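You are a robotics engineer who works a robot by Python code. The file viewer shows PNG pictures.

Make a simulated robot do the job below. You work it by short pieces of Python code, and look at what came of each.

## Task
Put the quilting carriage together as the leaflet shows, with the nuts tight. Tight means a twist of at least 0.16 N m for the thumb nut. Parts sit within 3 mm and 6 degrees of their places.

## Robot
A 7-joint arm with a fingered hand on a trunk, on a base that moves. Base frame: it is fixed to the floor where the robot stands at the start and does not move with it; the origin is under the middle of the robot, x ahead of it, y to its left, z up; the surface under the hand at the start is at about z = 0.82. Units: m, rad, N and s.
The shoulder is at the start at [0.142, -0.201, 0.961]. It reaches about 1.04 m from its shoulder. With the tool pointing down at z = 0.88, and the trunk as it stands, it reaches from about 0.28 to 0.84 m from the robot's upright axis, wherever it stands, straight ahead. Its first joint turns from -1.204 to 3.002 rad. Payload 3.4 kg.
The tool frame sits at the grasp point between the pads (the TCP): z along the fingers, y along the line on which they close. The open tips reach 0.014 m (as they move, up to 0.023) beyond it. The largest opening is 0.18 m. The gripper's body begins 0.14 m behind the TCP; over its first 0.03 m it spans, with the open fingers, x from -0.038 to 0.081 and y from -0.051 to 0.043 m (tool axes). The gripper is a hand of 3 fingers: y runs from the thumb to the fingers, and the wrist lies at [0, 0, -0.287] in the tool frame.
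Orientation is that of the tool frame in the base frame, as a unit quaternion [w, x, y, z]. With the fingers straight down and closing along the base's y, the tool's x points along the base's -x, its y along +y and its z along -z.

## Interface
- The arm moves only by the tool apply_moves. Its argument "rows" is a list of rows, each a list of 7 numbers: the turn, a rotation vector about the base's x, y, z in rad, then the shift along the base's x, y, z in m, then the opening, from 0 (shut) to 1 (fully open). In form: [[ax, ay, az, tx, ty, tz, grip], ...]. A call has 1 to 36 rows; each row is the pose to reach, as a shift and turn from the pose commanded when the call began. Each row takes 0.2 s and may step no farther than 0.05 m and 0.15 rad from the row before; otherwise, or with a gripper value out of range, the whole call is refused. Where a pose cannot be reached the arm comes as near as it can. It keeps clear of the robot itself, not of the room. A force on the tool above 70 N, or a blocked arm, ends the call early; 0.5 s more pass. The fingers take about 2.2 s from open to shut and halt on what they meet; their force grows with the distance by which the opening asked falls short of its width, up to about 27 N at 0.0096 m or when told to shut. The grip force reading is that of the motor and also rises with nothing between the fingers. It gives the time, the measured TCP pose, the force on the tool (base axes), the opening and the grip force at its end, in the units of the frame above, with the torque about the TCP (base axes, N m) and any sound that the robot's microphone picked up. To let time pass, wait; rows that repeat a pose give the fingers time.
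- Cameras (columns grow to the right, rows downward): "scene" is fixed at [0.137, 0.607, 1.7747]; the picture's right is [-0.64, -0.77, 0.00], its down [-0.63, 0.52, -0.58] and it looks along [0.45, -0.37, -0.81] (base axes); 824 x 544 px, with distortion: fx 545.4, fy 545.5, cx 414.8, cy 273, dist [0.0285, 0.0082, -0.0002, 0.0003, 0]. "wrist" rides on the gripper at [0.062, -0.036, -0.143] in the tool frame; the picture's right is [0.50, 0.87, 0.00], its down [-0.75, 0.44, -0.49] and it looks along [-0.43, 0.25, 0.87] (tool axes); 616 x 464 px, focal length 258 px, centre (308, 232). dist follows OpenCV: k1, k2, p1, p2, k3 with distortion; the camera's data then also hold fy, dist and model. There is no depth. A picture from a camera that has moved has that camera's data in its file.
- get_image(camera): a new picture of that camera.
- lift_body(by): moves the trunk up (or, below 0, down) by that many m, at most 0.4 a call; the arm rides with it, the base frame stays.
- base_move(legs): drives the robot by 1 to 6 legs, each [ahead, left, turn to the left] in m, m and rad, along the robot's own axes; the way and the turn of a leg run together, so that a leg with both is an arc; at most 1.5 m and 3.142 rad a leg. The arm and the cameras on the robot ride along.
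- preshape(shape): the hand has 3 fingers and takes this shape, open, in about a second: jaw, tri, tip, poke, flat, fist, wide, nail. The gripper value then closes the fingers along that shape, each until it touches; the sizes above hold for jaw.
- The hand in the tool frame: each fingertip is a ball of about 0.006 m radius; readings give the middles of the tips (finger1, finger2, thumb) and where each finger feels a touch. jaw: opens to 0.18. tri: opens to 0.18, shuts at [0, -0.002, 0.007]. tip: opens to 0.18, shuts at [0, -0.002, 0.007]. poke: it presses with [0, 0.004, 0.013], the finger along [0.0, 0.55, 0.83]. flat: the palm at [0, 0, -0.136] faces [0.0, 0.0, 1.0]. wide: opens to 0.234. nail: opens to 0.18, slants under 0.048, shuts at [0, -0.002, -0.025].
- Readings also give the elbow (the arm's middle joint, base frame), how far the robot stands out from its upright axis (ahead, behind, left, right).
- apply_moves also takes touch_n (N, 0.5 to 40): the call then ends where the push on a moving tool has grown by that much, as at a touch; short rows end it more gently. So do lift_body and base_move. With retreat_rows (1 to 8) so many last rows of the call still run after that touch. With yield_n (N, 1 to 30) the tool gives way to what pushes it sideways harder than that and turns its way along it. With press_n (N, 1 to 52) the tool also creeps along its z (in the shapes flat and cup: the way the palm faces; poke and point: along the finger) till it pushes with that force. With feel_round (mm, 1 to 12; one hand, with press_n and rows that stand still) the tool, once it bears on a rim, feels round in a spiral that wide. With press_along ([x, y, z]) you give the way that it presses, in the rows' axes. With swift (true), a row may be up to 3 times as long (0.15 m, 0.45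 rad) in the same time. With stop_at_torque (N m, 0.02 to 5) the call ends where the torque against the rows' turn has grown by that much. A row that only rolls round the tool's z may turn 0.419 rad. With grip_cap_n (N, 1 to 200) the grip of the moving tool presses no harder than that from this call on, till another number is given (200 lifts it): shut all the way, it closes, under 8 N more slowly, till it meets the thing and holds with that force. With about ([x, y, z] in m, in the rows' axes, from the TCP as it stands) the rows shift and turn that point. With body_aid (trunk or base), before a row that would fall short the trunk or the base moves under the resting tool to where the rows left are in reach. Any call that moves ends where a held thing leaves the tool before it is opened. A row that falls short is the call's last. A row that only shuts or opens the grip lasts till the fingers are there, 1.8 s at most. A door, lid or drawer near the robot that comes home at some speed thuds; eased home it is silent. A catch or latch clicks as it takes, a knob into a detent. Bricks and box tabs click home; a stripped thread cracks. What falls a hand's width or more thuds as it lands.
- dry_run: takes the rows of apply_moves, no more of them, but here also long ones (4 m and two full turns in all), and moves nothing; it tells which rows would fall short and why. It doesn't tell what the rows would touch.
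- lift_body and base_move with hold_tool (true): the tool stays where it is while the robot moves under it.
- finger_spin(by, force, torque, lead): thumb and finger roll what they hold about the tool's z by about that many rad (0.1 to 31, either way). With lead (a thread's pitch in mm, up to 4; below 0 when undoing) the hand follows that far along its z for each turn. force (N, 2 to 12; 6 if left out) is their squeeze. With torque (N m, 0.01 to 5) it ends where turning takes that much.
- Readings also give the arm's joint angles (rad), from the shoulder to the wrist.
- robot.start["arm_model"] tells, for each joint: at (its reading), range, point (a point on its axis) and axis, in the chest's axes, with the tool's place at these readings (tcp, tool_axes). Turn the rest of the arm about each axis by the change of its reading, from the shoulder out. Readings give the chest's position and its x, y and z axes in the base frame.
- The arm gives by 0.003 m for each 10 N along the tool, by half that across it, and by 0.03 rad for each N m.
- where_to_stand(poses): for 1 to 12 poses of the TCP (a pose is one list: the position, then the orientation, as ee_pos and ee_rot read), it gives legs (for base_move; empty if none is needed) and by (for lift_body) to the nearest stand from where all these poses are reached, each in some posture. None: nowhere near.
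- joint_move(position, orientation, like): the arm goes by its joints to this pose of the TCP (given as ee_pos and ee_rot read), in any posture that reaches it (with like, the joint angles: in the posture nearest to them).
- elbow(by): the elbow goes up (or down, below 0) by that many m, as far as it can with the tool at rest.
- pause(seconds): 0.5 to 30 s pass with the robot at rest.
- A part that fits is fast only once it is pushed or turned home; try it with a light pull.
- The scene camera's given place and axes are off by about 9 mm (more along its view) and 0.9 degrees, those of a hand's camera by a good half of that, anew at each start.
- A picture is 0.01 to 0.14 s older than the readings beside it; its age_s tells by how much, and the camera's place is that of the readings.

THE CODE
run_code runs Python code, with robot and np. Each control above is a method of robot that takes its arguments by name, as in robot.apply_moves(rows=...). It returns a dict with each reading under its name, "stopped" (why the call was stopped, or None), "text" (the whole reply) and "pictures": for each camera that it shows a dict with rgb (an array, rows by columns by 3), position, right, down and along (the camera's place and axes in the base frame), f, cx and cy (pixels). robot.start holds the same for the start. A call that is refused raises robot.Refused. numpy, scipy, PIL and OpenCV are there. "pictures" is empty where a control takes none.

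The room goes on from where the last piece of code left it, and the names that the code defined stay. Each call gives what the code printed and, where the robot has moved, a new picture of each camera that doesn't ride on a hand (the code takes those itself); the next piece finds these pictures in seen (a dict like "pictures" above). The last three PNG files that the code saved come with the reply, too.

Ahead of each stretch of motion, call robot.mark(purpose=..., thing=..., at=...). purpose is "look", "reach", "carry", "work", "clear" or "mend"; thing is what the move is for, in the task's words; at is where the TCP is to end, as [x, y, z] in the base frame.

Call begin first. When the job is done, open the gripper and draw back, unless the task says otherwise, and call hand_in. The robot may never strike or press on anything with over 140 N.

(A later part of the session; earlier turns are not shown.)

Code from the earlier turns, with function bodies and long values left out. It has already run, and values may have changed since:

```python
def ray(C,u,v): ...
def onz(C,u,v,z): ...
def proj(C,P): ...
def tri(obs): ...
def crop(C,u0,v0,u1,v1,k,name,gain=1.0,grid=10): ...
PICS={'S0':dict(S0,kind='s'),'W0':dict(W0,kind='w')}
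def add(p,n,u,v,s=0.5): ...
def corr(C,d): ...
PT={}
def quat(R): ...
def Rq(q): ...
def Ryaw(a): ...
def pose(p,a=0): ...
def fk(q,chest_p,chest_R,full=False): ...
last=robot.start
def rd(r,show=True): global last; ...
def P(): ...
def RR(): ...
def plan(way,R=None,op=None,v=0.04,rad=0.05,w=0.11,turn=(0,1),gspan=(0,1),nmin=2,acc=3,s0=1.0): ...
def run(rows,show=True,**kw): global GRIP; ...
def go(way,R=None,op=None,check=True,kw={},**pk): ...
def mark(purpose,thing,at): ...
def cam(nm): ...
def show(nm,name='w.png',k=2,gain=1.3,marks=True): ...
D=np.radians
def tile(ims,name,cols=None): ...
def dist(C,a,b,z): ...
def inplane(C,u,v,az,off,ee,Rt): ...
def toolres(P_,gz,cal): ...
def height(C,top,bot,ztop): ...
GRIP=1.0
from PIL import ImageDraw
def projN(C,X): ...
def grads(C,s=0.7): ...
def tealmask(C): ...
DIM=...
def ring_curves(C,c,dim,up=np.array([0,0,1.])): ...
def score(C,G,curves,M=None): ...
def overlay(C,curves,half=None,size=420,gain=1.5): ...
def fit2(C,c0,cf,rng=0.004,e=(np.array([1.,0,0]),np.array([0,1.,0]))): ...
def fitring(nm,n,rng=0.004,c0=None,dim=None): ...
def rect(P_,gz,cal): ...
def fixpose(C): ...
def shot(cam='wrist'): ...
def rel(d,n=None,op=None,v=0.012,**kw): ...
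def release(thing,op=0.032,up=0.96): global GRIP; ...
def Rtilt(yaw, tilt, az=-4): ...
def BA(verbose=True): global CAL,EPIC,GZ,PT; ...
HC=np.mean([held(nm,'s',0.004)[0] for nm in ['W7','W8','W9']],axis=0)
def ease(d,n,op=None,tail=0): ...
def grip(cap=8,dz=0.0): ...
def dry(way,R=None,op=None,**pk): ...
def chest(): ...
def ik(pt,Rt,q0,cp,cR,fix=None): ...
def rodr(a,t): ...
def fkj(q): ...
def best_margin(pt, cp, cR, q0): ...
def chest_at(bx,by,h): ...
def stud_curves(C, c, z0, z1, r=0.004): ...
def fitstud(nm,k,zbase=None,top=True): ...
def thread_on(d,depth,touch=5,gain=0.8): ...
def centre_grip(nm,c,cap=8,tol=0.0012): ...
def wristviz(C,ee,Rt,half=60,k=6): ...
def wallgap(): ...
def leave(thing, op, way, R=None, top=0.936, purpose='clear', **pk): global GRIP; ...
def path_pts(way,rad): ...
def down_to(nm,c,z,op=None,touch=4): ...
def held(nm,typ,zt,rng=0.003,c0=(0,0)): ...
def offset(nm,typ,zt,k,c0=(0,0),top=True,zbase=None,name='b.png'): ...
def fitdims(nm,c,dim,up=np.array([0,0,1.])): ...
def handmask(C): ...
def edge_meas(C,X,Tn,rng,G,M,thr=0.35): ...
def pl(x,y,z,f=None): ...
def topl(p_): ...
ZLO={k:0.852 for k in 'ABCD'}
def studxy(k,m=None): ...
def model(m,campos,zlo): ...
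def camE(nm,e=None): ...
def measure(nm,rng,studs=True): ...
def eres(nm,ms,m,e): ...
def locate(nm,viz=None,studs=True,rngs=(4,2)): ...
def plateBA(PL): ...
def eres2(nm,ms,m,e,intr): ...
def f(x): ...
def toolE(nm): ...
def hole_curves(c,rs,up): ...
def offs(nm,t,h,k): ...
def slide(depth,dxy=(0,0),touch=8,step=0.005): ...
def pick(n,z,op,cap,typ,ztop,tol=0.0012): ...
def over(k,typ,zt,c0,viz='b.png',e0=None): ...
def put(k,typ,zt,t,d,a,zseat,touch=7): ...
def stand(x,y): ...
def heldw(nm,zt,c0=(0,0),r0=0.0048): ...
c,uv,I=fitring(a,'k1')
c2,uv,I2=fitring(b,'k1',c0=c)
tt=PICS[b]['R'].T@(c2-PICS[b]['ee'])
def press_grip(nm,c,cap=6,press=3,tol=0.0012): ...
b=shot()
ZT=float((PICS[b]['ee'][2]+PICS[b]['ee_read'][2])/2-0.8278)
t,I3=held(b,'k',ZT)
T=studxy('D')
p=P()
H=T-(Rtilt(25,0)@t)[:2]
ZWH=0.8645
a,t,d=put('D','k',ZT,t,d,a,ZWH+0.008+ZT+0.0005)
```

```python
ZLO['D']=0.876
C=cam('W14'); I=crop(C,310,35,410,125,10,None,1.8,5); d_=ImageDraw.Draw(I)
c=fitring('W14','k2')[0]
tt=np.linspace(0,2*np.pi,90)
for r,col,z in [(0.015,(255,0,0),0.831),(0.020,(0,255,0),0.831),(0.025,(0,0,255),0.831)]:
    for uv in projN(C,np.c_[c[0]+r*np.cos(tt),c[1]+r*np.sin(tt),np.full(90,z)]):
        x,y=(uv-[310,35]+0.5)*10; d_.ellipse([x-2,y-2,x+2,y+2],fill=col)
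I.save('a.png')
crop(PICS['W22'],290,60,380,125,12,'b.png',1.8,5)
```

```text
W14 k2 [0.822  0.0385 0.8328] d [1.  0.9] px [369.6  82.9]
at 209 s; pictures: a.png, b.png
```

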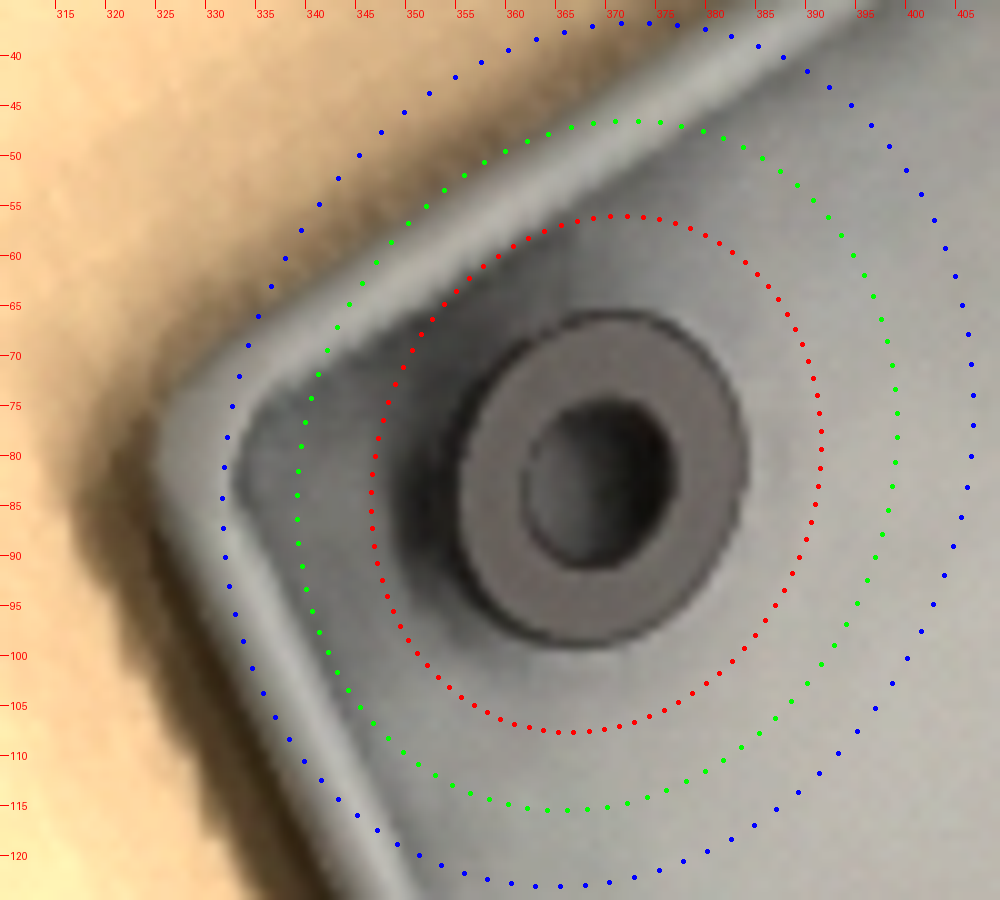

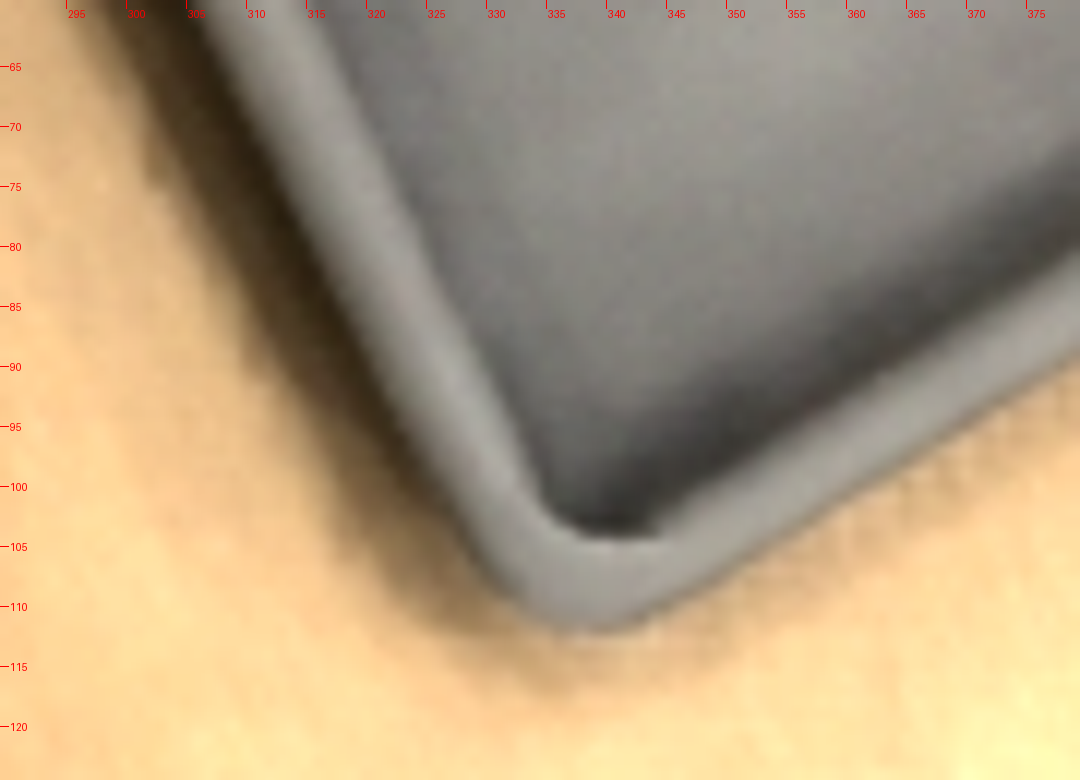

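```python
release('black collar',op=0.031,up=0.936)
s=PT['k2']; mark('reach','black collar',[*s[:2],0.839])
stand(0.097,0.54)
way=[[0.62,0.02,0.93],[s[0]-0.04,s[1]+0.012,0.885],[s[0]-0.001,s[1]+0.001,0.872]]
print(dry(way,Rtilt(-64,0),op=0.028,rad=0.08,acc=4,v=0.035,turn=(0.0,0.8)))
print(dry(way+[[s[0],s[1],0.838]],Rtilt(-64,0),op=0.028,rad=0.08,acc=4,v=0.035,turn=(0.0,0.8)))
```

```text
t 210.9 p [0.4439, -0.4091, 0.9353] yaw 25.1 z [ 0.  0. -1.] F [0.0, 0.3, 1.4] T [0.03, -0.03, 0.01] open 0.0323 gf 0.1 stop None
   tips [[0.0191, 0.011, 0.0069], [-0.0189, 0.0114, 0.0069], [-0.0001, -0.0216, 0.0066]] q [1.401, 1.737, -1.11, 1.583, -1.527, 1.738, 0.99]
   > joints allow a turn about the tool's z of: [1.92, -3.84]
t 213.3 p [0.4742, -0.073, 0.9313] yaw 25.0 z [ 0.001  0.004 -1.   ] F [0.4, 0.7, 0.1] T [-0.01, -0.01, 0.0] open 0.0323 gf 0.1 stop None
   tips [[0.0191, 0.011, 0.0069], [-0.0189, 0.0114, 0.0069], [-0.0001, -0.0216, 0.0066]] q [1.398, 1.738, -1.115, 1.573, -1.524, 1.731, 0.979]
base [0.0936, 0.5366, -0.008] [0.428, 0.27, 0.251, 0.721]
(21, 'every row is in reach')
(21, 'every row is in reach')
at 213 s; pictures: scene
```

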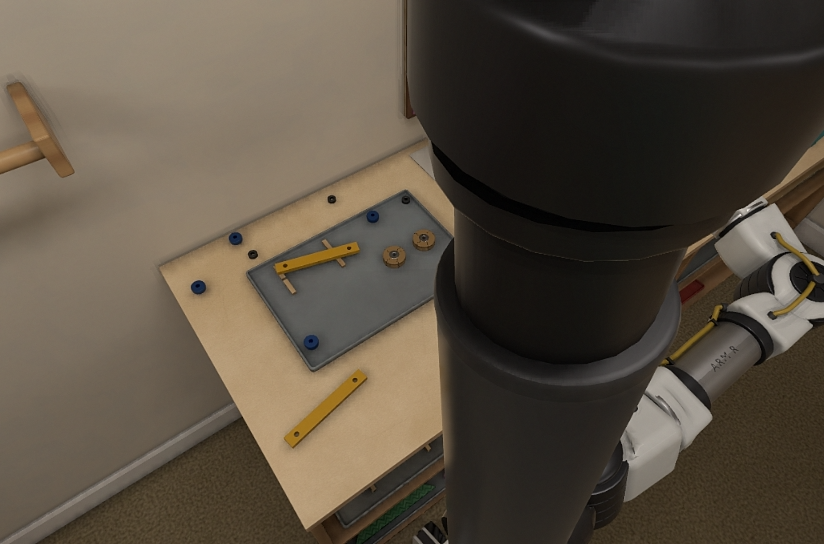

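```python
go(way,Rtilt(-64,0),op=0.028,rad=0.08,acc=4,v=0.035,turn=(0.0,0.8))
a=shot(); show(a); c,uv,I=fitring(a,'k2'); I.save('a.png'); print(wallgap(),last['elbow'])
```

```text
t 218.6 p [0.8221, 0.0412, 0.875] yaw -64.0 z [-0.006  0.001 -1.   ] F [0.2, -0.1, -0.3] T [0.03, -0.01, 0.0] open 0.0273 gf 0.0 stop None
   tips [[0.018, 0.0102, 0.0072], [-0.0183, 0.0115, 0.0082], [0.0003, -0.0202, 0.0067]] q [1.632, 0.681, -1.108, 0.417, -1.981, 1.696, 2.384]
   > joints allow a turn about the tool's z of: [0.524, -5.236]
W66 k2 [0.824  0.0365 0.8328] d [ 3.  -1.2] px [300.7 200.9]
([0.1018, 0.1334], array([0.3 , 0.95, 0.  ])) [0.4701, 0.1172, 1.1374]
at 219 s; pictures: scene, w.png, a.png
```

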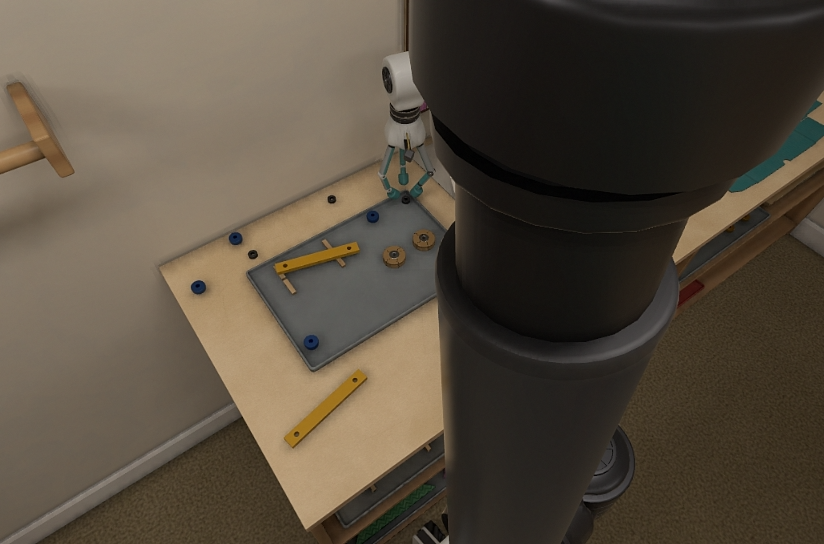

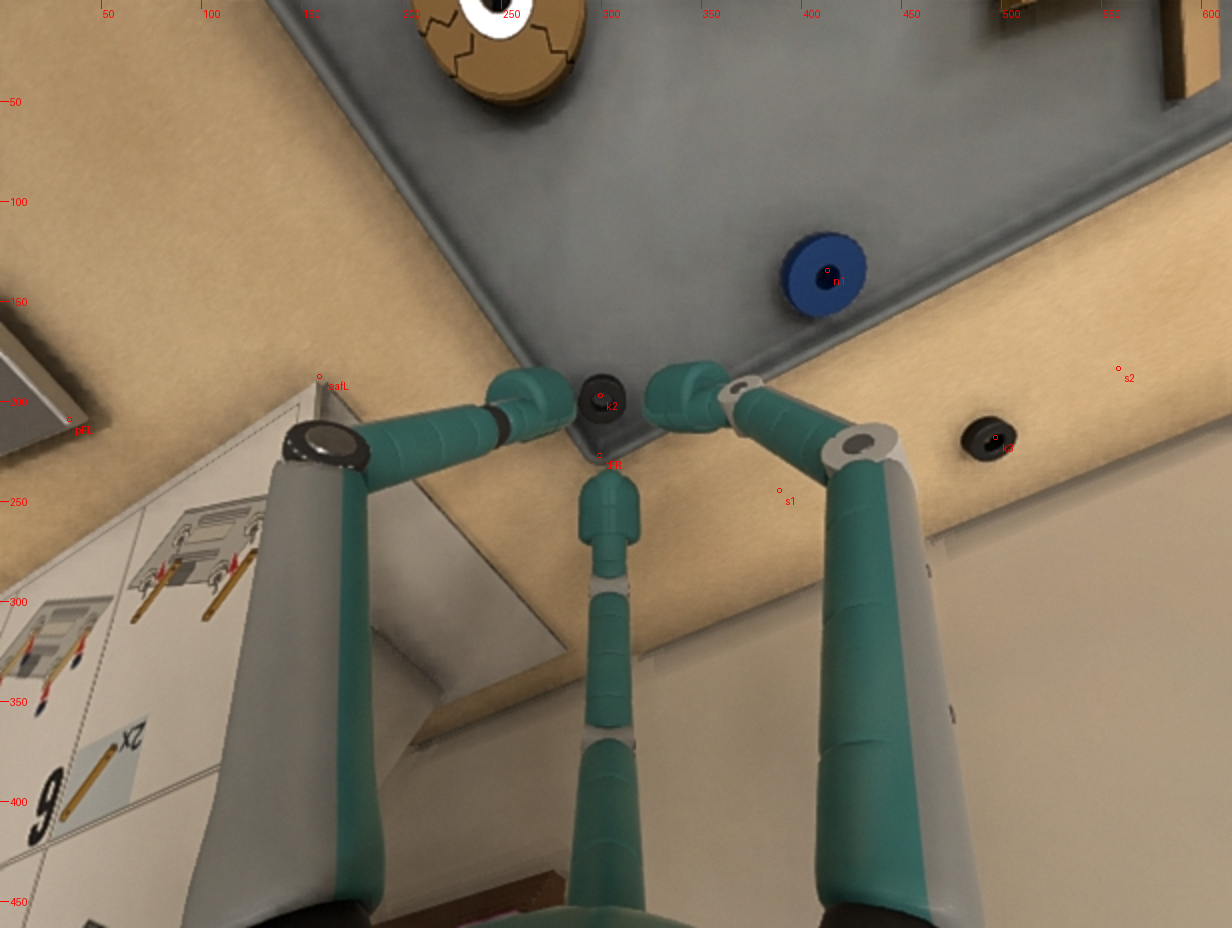

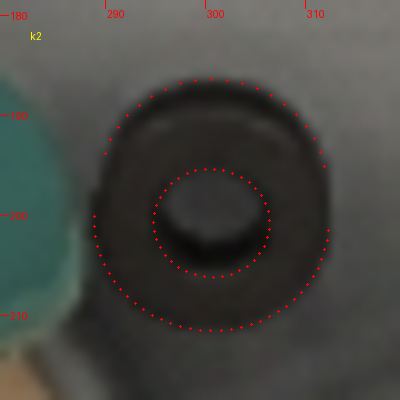

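```python
aw=np.array([np.cos(D(146)),np.sin(D(146)),0])
down_to(a,c+aw*0.002,0.8415,touch=3)
b=shot(); c2,uv,I2=fitring(b,'k2',c0=c); tt=PICS[b]['R'].T@(c2-PICS[b]['ee']); print('off centre',np.round((tt-HC)[:2]*1000,1),PICS[b]['ee'],'along away',(c2-PICS[b]['ee']-PICS[b]['R']@HC)@aw)
tile([crop(PICS[b],254,170,354,270,8,None,2.2,5),I2],'a.png')
```

```text
down by [-0.002  -0.0025 -0.0341]
t 220.7 p [0.8195, 0.0389, 0.8456] yaw -64.0 z [-0.005  0.003 -1.   ] F [-0.7, -0.1, 0.6] T [-0.02, -0.01, 0.02] open 0.0271 gf 0.0 stop stopped in row 4: the force on the tool changed by as much as was asked; the commanded pose now lies on the row's line, as far along as the tool got
   tips [[0.018, 0.0102, 0.0072], [-0.0163, 0.0087, 0.007], [0.0003, -0.0202, 0.0067]] q [1.58, 0.693, -1.103, 0.436, -1.967, 1.655, 2.391]
   > touch: [-, [-0.0214, 0.0137, 0.0093], -]
   > joints allow a turn about the tool's z of: [0.524, -5.236]
   > stopped in row 4: the force on the tool changed by as much as was asked; the commanded pose now lies on the row's line, as far along as the tool got
W67 k2 [0.8223 0.0374 0.8328] d [-1.7  0.9] px [304.2 217.5]
off centre [-1.9  1.1] [0.8195 0.0388 0.8453] along away -0.002175035620199287
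at 221 s; pictures: scene, a.png
```

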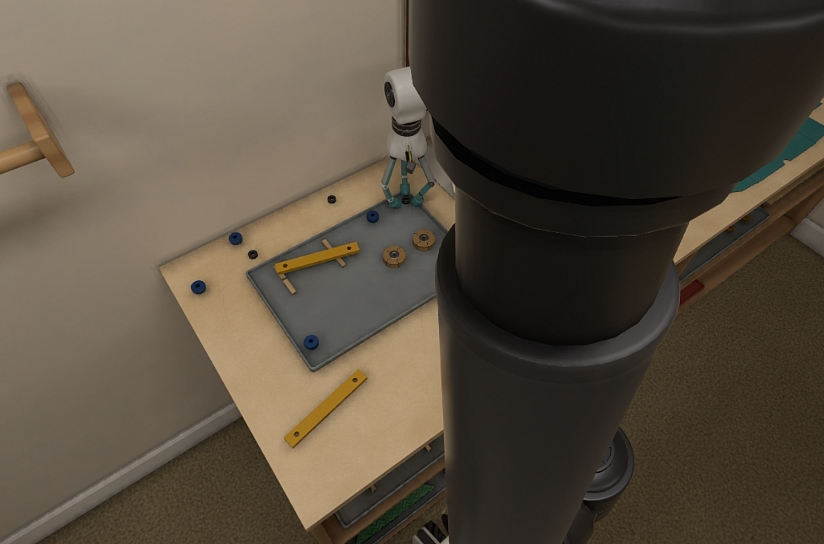

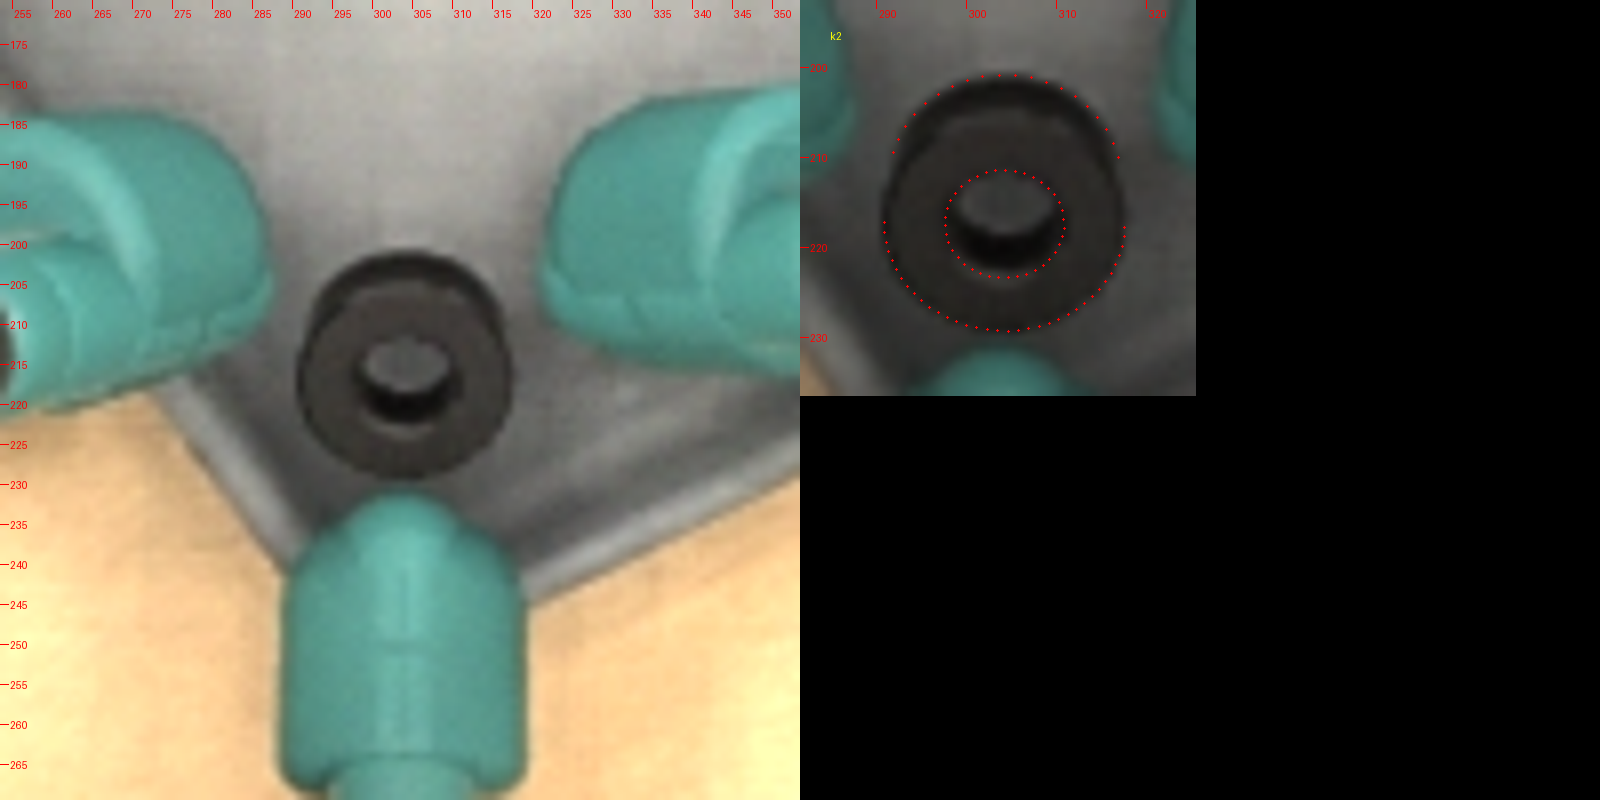

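```python
mark('reach','black collar',P()+aw*0.012+[0,0,-0.006])
rows=[[0,0,0,*[float(x) for x in aw[:2]*s_],dz,GRIP] for s_,dz in [(0.003,-0.0005),(0.006,-0.0012),(0.009,-0.002),(0.012,-0.0028),(0.015,-0.0035)]]
run(rows,touch_n=6)
b=shot(); c3,uv,I2=fitring(b,'k2',0.006,c0=c2+aw*0.011); tt=PICS[b]['R'].T@(c3-PICS[b]['ee']); print('off centre',np.round((tt-HC)[:2]*1000,1),PICS[b]['ee'],'along away',(c3-PICS[b]['ee']-PICS[b]['R']@HC)@aw)
tile([crop(PICS[b],254,170,354,270,8,None,2.2,5),I2],'a.png')
```

```text
t 223.0 p [0.8064, 0.0464, 0.8424] yaw -64.0 z [-0.007  0.004 -1.   ] F [0.1, -0.2, 0.0] T [0.02, -0.04, -0.02] open 0.0281 gf 0.1 stop None
   tips [[0.018, 0.0102, 0.0072], [-0.0184, 0.0097, 0.0066], [0.0001, -0.0214, 0.007]] q [1.536, 0.756, -1.098, 0.585, -1.939, 1.674, 2.466]
   > joints allow a turn about the tool's z of: [0.524, -5.411]
W68 k2 [0.8134 0.0453 0.8328] d [0.2 1.7] px [306.6 221.4]
off centre [-2.2  3.3] [0.8085 0.0461 0.8417] along away -0.003561874899939243
at 223 s; pictures: scene, a.png
```

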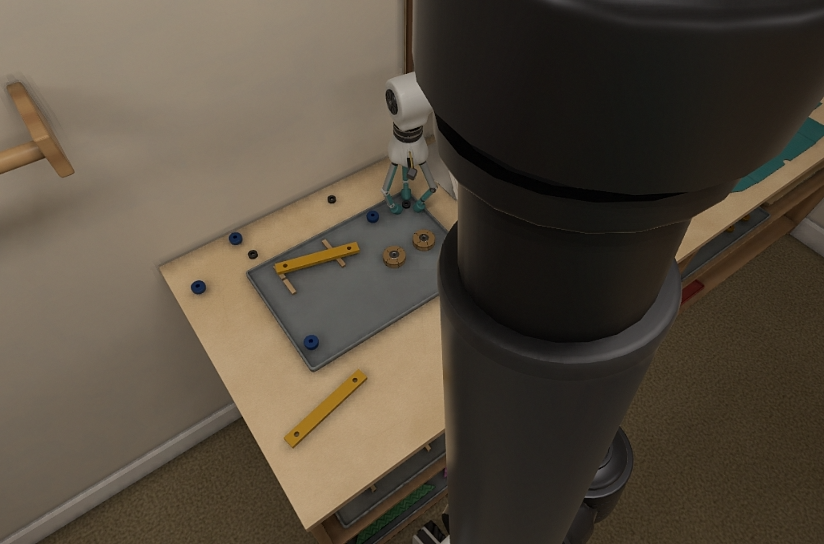

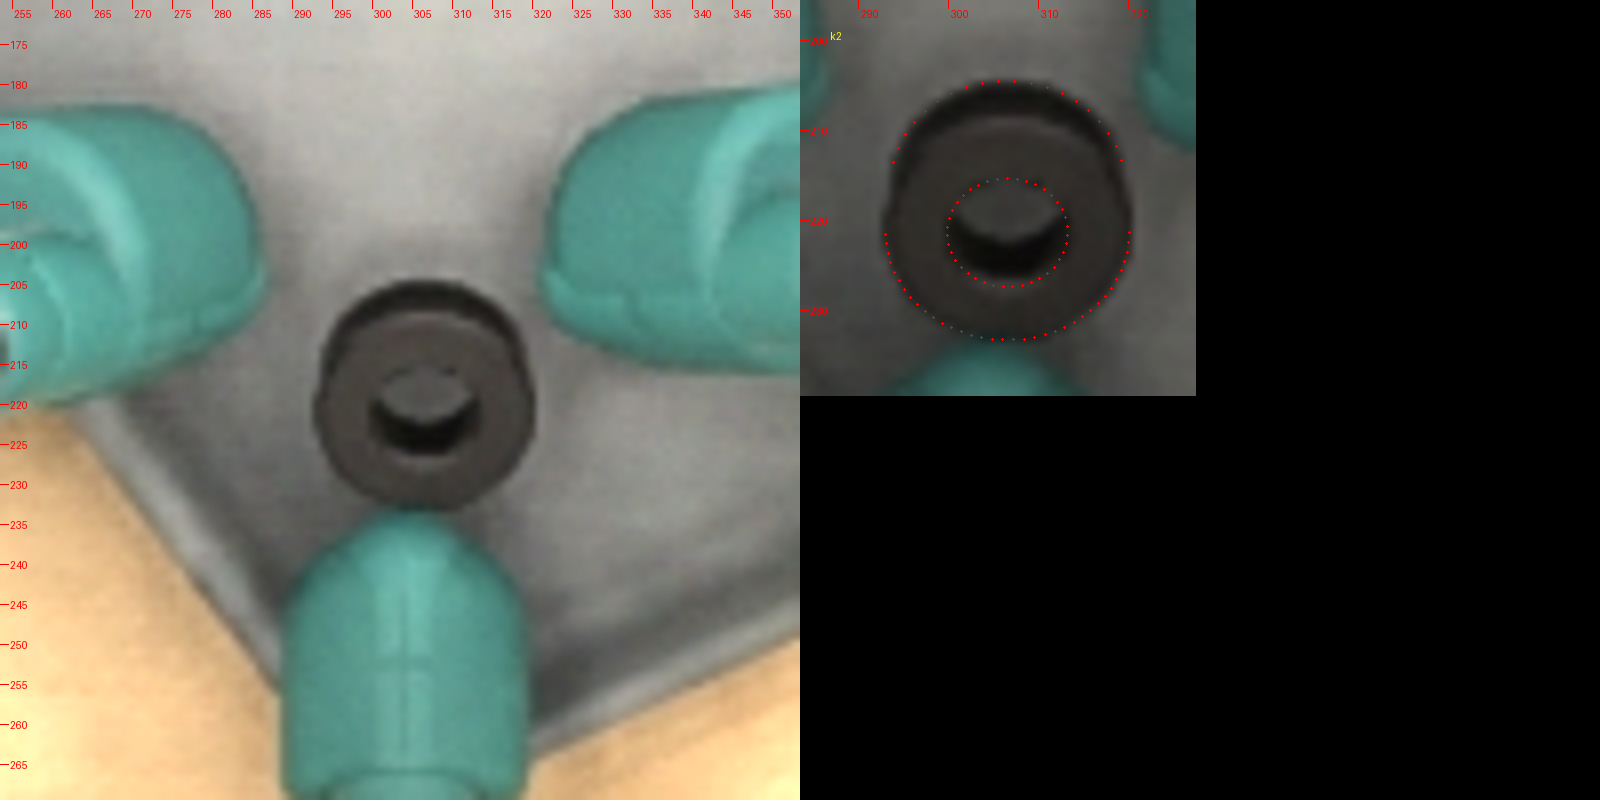

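```python
C=PICS[b]; d=c3-(C['ee']+C['R']@HC); dx,dy=float(d[0]*0.85),float(d[1]*0.85)
run([[0,0,0,dx,dy,-0.001,GRIP],[0,0,0,dx,dy,-0.0033,GRIP]],touch_n=3)
b=shot(); c3,uv,I2=fitring(b,'k2',0.003,c0=c3); tt=PICS[b]['R'].T@(c3-PICS[b]['ee']); print('off centre',np.round((tt-HC)[:2]*1000,1),PICS[b]['ee'])
press_grip(b,c3,tol=0.002)
b=shot(); ZT=float((PICS[b]['ee'][2]+PICS[b]['ee_read'][2])/2-0.8328); t,I3=held(b,'k',ZT); tile([I2,I3],'a.png')
```

```text
t 223.6 p [0.812, 0.0469, 0.8389] yaw -64.0 z [-0.006  0.006 -1.   ] F [-0.5, -0.4, 2.8] T [0.02, -0.01, 0.03] open 0.0281 gf 0.1 stop None
   tips [[0.018, 0.0102, 0.0072], [-0.0184, 0.0097, 0.0066], [0.0001, -0.0214, 0.007]] q [1.541, 0.74, -1.098, 0.555, -1.944, 1.667, 2.454]
   > touch: [[0.0174, 0.0109, 0.0157], -, -]
   > joints allow a turn about the tool's z of: [0.524, -5.411]
W69 k2 [0.8134 0.0459 0.8328] d [0.1 0.6] px [303.4 218.1]
off centre [-0.4 -0.3] [0.8125 0.0467 0.8401]
t 225.2 p [0.8109, 0.046, 0.8397] yaw -64.0 z [-0.006  0.006 -1.   ] F [0.5, 0.1, 3.0] T [0.01, -0.01, -0.01] open 0.0179 gf 5.9 stop None
   tips [[0.0117, 0.0069, 0.0065], [-0.0116, 0.0066, 0.007], [-0.0003, -0.0127, 0.006]] q [1.539, 0.742, -1.098, 0.553, -1.944, 1.663, 2.452]
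   > mean force: [0.27, 0.61, 2.93]
   > touch: [[0.0094, 0.0061, 0.0079], [-0.0086, 0.0061, 0.0081], [0.0, -0.0098, 0.0072]]
   > joints allow a turn about the tool's z of: [0.524, -5.411]
W70 held top centre, tool [-1.04  1.33  6.79] px [304.5 218.9]
at 225 s; pictures: scene, a.png
```

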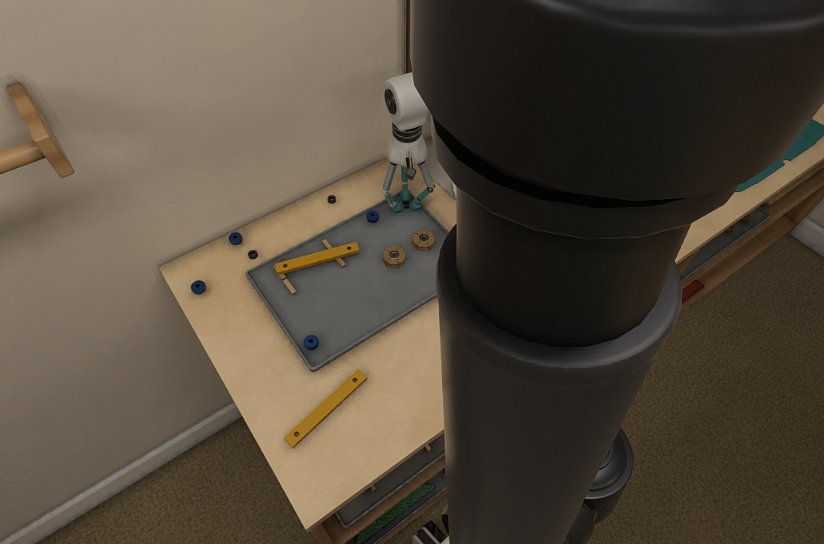

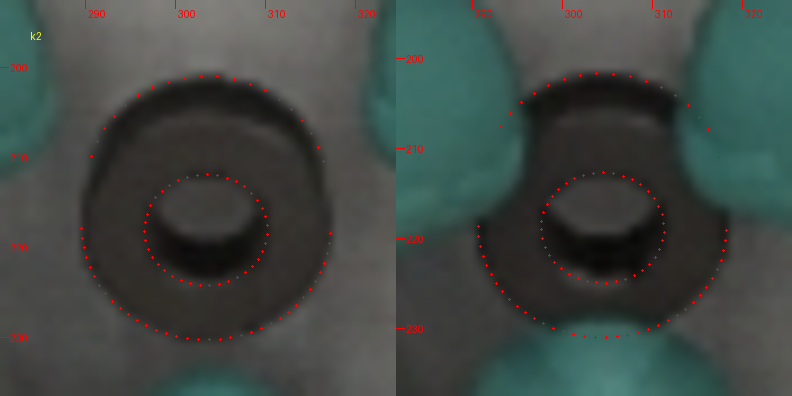

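```python
T=studxy('A'); mark('carry','black collar',[*T,0.881]); p=P()
H=T-(Rtilt(25,0)@t)[:2]
go([p+[-0.003,0.002,0.03],[0.70,0.025,0.92],[H[0]+0.04,H[1]+0.04,0.945],[H[0],H[1],0.94]],Rtilt(25,0),rad=[0.015,0.06],acc=5,v=0.036,turn=(0.08,0.97),w=0.13)
a,t,d=over('A','k',ZT,t)
```

```text
t 229.2 p [0.5101, -0.1454, 0.9381] yaw 25.1 z [ 0.01   0.002 -1.   ] F [-0.1, 0.1, 0.0] T [0.0, 0.02, -0.01] open 0.0178 gf 5.7 stop None
   tips [[0.0117, 0.0069, 0.0065], [-0.0125, 0.0065, 0.0065], [-0.0003, -0.0127, 0.006]] q [1.407, 1.609, -1.051, 1.262, -1.634, 1.785, 0.778]
   > touch: [[0.0081, 0.006, 0.007], [-0.0089, 0.0061, 0.0074], [-0.0003, -0.0088, 0.0068]]
   > joints allow a turn about the tool's z of: [2.094, -3.665]
[ 3.2  0.9  1.   0.9 -7.4 -4.3] (190, 0.10569091120245157, {'ef': 37, 'en': 37, 'el': 19, 'l0': 31, 'l1': 36, 'l2': 16})
W71 held top centre, tool [-1.01  1.41  6.79] px [304.6 218.9]
W71 stud A offset mm [  1.17  -1.24 -20.41] tool z [ 0.014  -0.0036 -0.9999]
at 229 s; pictures: scene, b.png, c.png
```

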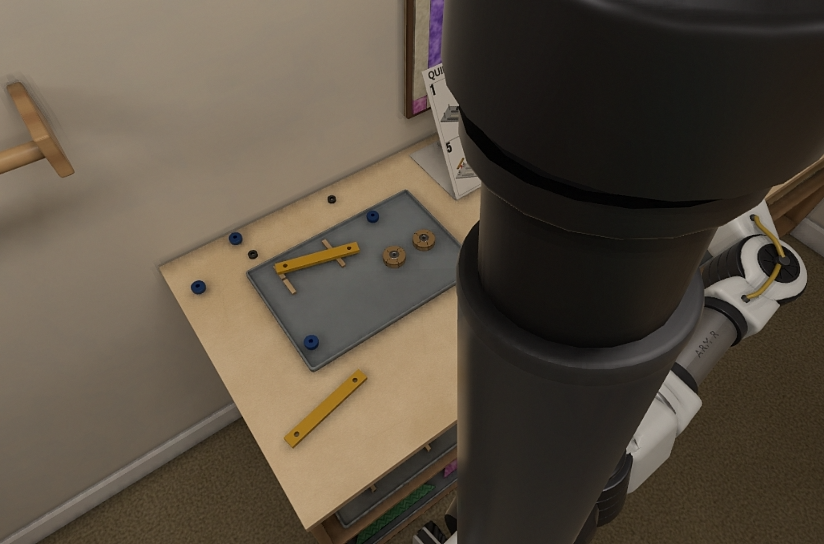

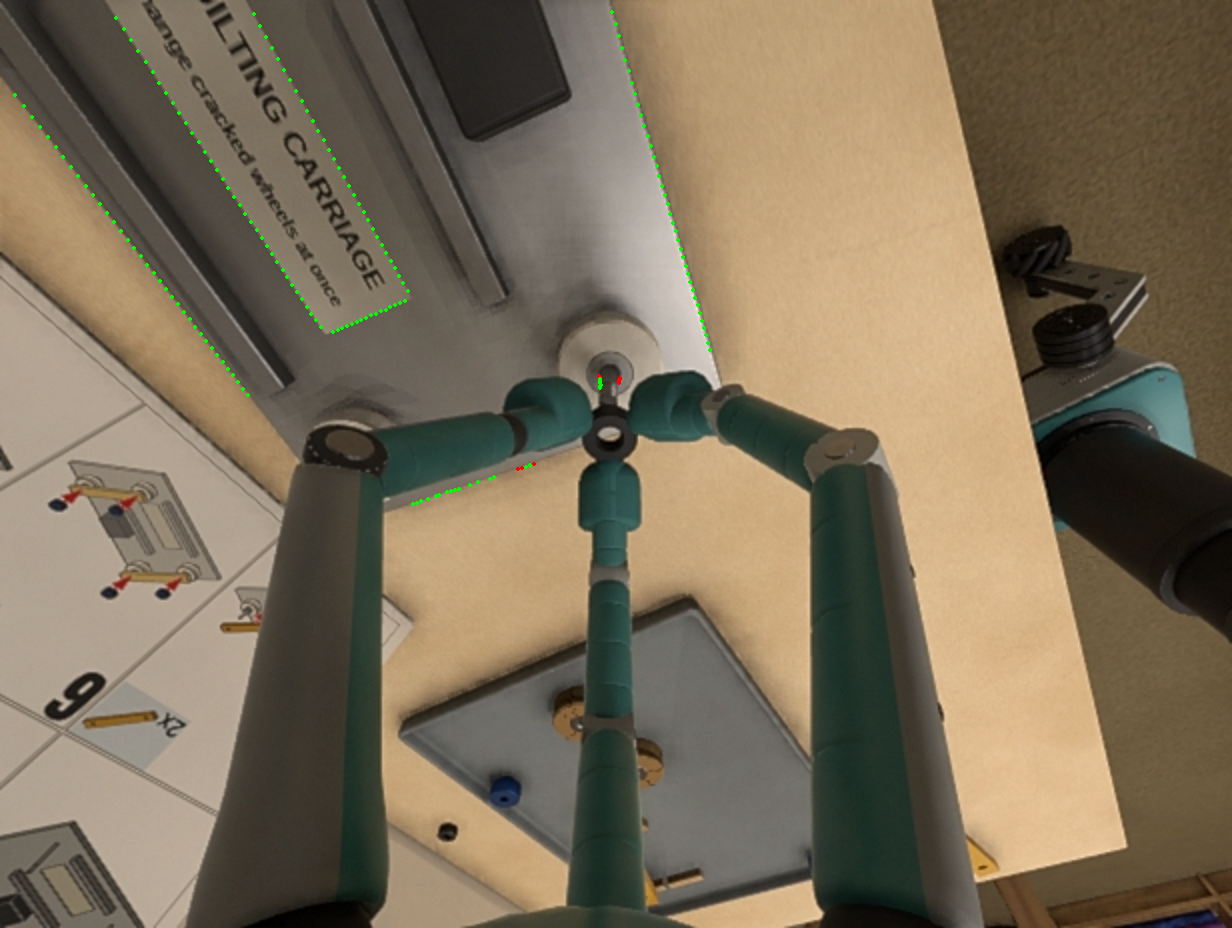

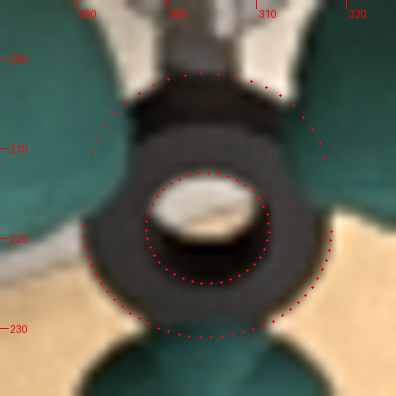

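```python
a,t,d=put('A','k',ZT,t,d,a,0.8812)
```

```text
t 230.2 p [0.5098, -0.1461, 0.923] yaw 25.0 z [ 0.008  0.002 -1.   ] F [-0.3, 0.1, -0.4] T [-0.01, 0.0, 0.01] open 0.0178 gf 6.1 stop None
   tips [[0.0117, 0.0069, 0.0065], [-0.0124, 0.0065, 0.0074], [-0.0003, -0.0127, 0.006]] q [1.381, 1.618, -1.073, 1.267, -1.614, 1.74, 0.782]
   > touch: [[0.0076, 0.0061, 0.0067], [-0.009, 0.0059, 0.0071], [-0.0004, -0.0086, 0.0071]]
   > joints allow a turn about the tool's z of: [2.094, -3.665]
[ 2.6 -1.   1.4  0.9 -6.4 -4.6] (183, 0.1260259043872958, {'ef': 31, 'en': 34, 'el': 36, 'l0': 30, 'l1': 36, 'l2': 16})
W72 held top centre, tool [-1.35  1.49  6.79] px [304.4 219.4]
W72 stud A offset mm [ 0.74 -0.14 -4.54] tool z [ 0.0131 -0.0062 -0.9999]
t 232.8 p [0.5118, -0.147, 0.8834] yaw 25.0 z [ 0.008  0.002 -1.   ] F [-0.3, 0.7, -0.1] T [0.0, 0.02, -0.02] open 0.0164 gf 6.1 stop None
   tips [[0.0123, 0.0078, 0.0068], [-0.0132, 0.0073, 0.0064], [-0.0004, -0.013, 0.0076]] q [1.314, 1.632, -1.131, 1.279, -1.569, 1.623, 0.785]
   > touch: [[0.0074, 0.0057, 0.0073], [-0.0089, 0.0067, 0.0071], [0.0003, -0.0091, 0.007]]
   > joints allow a turn about the tool's z of: [2.094, -3.665]
W73 [ 0.5109 -0.1458  0.8834] seat 0.8812
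at 233 s; pictures: scene, b.png, c.png, a.png
```

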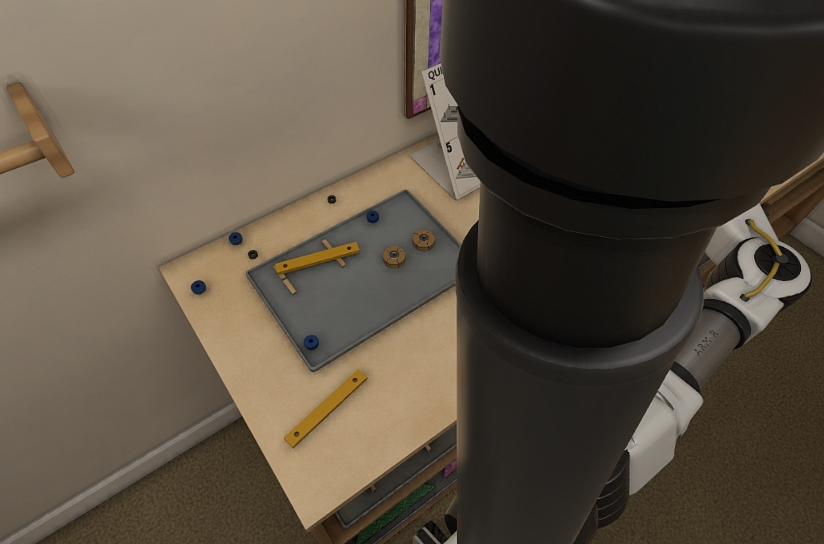

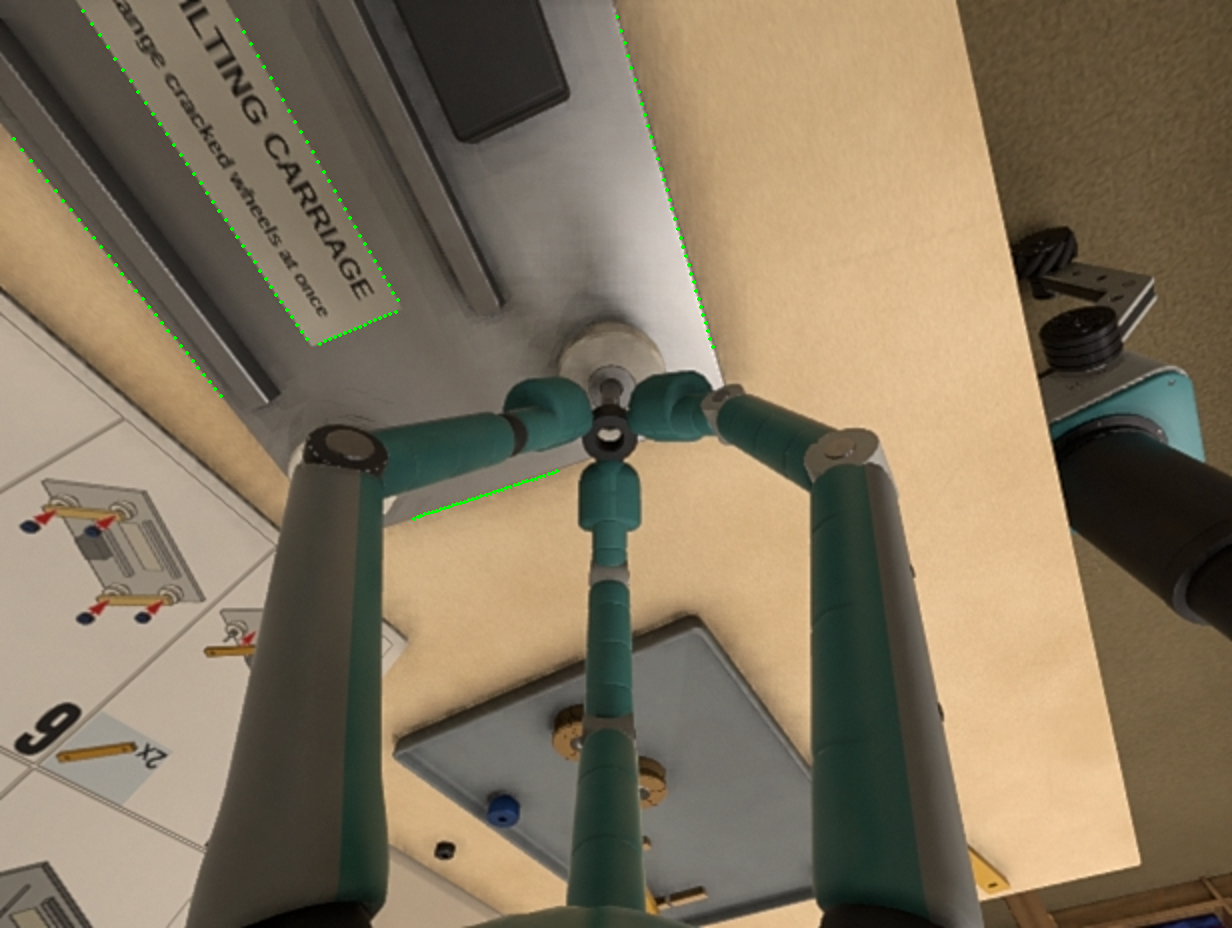

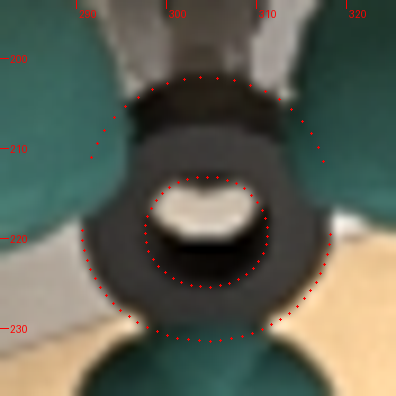

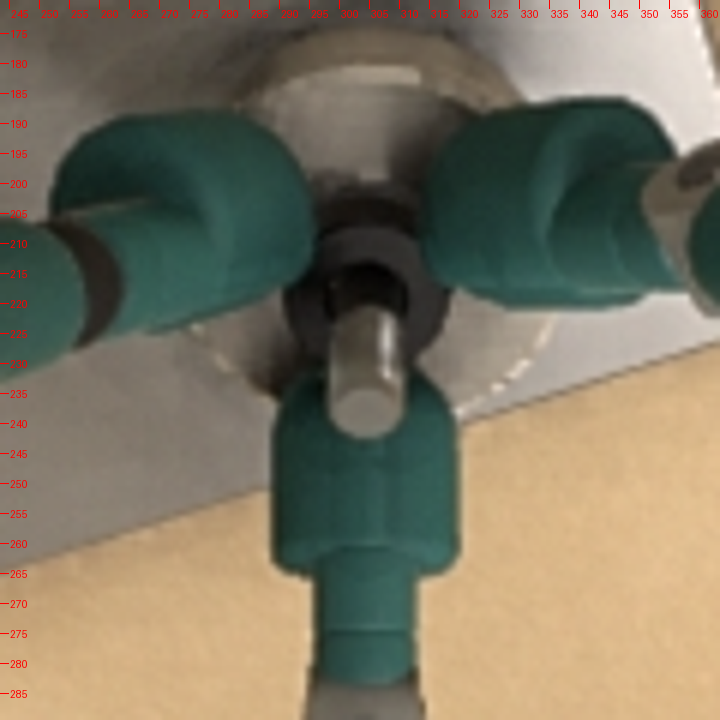

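```python
ZLO['A']=0.876
release('black collar',op=0.032,up=0.934)
s=PT['k4']; mark('reach','black collar',[*s[:2],0.834])
go([[0.60,0.02,0.935],[0.79,0.36,0.89]],Rtilt(50,0),rad=0.1,acc=4,v=0.04)
rd(robot.lift_body(by=-0.155,hold_tool=True)); print(last['chest position'],last['trunk travel left (down, up)'])
C=cam('W22'); print('rim outer',onz(C,307,62,0.835),onz(C,329,107,0.835),'k4',fitring('W22','k4')[0])
way=[[s[0]-0.03,s[1]-0.005,0.88],[s[0],s[1],0.868]]
print(dry(way,Rtilt(50,0),acc=4,v=0.03))
```

```text
t 235.5 p [0.5125, -0.1452, 0.9328] yaw 25.0 z [ 0.008  0.002 -1.   ] F [-0.1, -0.6, -0.8] T [0.01, 0.03, 0.01] open 0.033 gf 0.1 stop None
   tips [[0.0189, 0.0107, 0.0071], [-0.0194, 0.0109, 0.0068], [0.0, -0.0219, 0.0065]] q [1.37, 1.607, -1.031, 1.257, -1.63, 1.768, 0.778]
   > joints allow a turn about the tool's z of: [2.094, -3.665]
t 239.6 p [0.7892, 0.359, 0.8895] yaw 49.9 z [-0.003 -0.003 -1.   ] F [0.2, 0.2, 0.6] T [0.03, -0.02, 0.0] open 0.033 gf 0.0 stop None
   tips [[0.0189, 0.0107, 0.0071], [-0.0194, 0.0109, 0.0068], [0.0, -0.0219, 0.0065]] q [1.569, 0.534, -1.189, 1.093, -1.826, 1.801, 1.203]
   > joints allow a turn about the tool's z of: [1.92, -4.189]
t 242.7 p [0.7892, 0.3599, 0.8922] yaw 49.9 z [ 0.003 -0.001 -1.   ] F [0.5, 0.5, 0.2] T [-0.02, 0.0, -0.01] open 0.033 gf 0.0 stop None
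   tips [[0.0189, 0.0107, 0.0071], [-0.0194, 0.0109, 0.0068], [0.0, -0.0219, 0.0065]] q [2.073, 0.618, -1.203, 1.285, -1.609, 2.018, 1.37]
[0.2165, 0.5345, 0.9881] [-0.096, 0.446]
W22 k4 [0.911  0.397  0.8278] d [0.4 2.4] px [256.7  97.2]
rim outer [0.8721 0.4    0.835 ] [0.8741 0.4287 0.835 ] k4 [0.911  0.397  0.8278]
(8, 'every row is in reach')
at 243 s; pictures: scene
```

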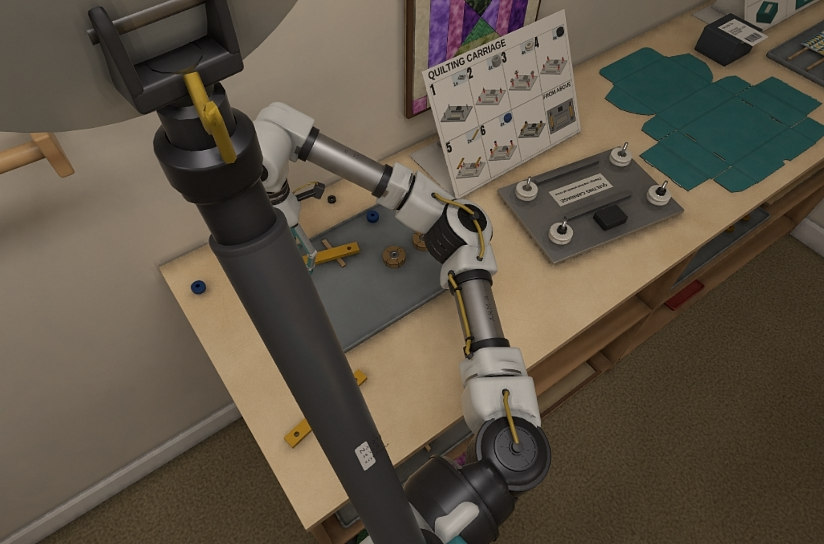

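```python
def pickk(n,ztop,z,op=0.031,typ='k',cap=6):
    a=shot(); c,uv,I=fitring(a,n,0.005); add(a,n,*uv,0.4)
    down_to(a,c,z,op=op,touch=3)
    b=shot(); c2,uv,I2=fitring(b,n,c0=c); tt=PICS[b]['R'].T@(c2-PICS[b]['ee']); print('off centre',np.round((tt-HC)[:2]*1000,1),PICS[b]['ee'])
    if P()[2]>z+0.0025: tile([I,I2],'a.png'); raise RuntimeError('stopped high')
    press_grip(b,c2,cap=cap)
    b=shot(); zt=float((PICS[b]['ee'][2]+PICS[b]['ee_read'][2])/2-ztop); t,I3=held(b,typ,zt); tile([I,I2,I3],'a.png'); return t,zt
go(way,Rtilt(64,0),acc=4,v=0.03); print(wallgap())
t,ZT=pickk('k4',0.8278,0.834)
T=studxy('B'); p=P(); H=T-(Rtilt(40,0)@t)[:2]
way=[p+[-0.003,0,0.035],[0.84,0.25,0.89],[0.715,-0.03,0.928],[H[0]+0.015,H[1]+0.04,0.937],[H[0],H[1],0.936]]
print(dry(way,Rtilt(40,0),rad=[0.015,0.09],acc=5,v=0.036))
```

```text
t 245.5 p [0.9101, 0.3936, 0.8661] yaw 64.0 z [-0.008  0.002 -1.   ] F [0.8, 0.6, 0.2] T [-0.01, -0.01, -0.02] open 0.033 gf 0.0 stop None
   tips [[0.0189, 0.0107, 0.0071], [-0.0194, 0.0109, 0.0068], [0.0, -0.0219, 0.0065]] q [2.183, 0.307, -1.525, 0.641, -1.531, 1.819, 0.794]
   > joints allow a turn about the tool's z of: [2.094, -3.665]
([0.069, 0.0122], array([-0.33,  0.94, -0.  ]))
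W74 k4 [0.9095 0.3966 0.8278] d [-1.2  2. ] px [303.2 203.8]
down by [ 0.0007  0.0026 -0.0322]
t 247.7 p [0.9117, 0.3968, 0.8344] yaw 64.0 z [-0.008  0.002 -1.   ] F [-0.8, 0.3, 1.2] T [0.03, 0.0, -0.02] open 0.0305 gf 0.0 stop stopped in row 4: the force on the tool changed by as much as was asked; the commanded pose now lies on the row's line, as far along as the tool got
   tips [[0.0189, 0.0107, 0.0071], [-0.0194, 0.0109, 0.0068], [0.0, -0.0219, 0.0065]] q [2.14, 0.323, -1.529, 0.686, -1.536, 1.777, 0.819]
   > touch: [-, [-0.0202, 0.0087, 0.0149], -]
   > joints allow a turn about the tool's z of: [2.094, -3.665]
   > stopped in row 4: the force on the tool changed by as much as was asked; the commanded pose now lies on the row's line, as far along as the tool got
W75 k4 [0.9103 0.3953 0.8278] d [ 0.8 -1.3] px [304.2 217.1]
off centre [ 1.4 -0.7] [0.9108 0.3959 0.8332]
t 249.2 p [0.9118, 0.3959, 0.8347] yaw 64.0 z [-0.008  0.002 -1.   ] F [0.6, 0.7, 2.2] T [0.01, 0.01, 0.01] open 0.0163 gf 6.0 stop None
   tips [[0.0121, 0.0067, 0.0065], [-0.0125, 0.0078, 0.0068], [0.0007, -0.0133, 0.0072]] q [2.14, 0.326, -1.529, 0.686, -1.538, 1.775, 0.817]
   > touch: [[0.0091, 0.0047, 0.0066], [-0.0094, 0.006, 0.0091], [-0.0001, -0.0094, 0.0068]]
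   > joints allow a turn about the tool's z of: [2.094, -3.665]
W76 held top centre, tool [-0.79  1.89  6.75] px [305.3 219. ]
(23, 'every row is in reach')
at 249 s; pictures: scene, a.png
```

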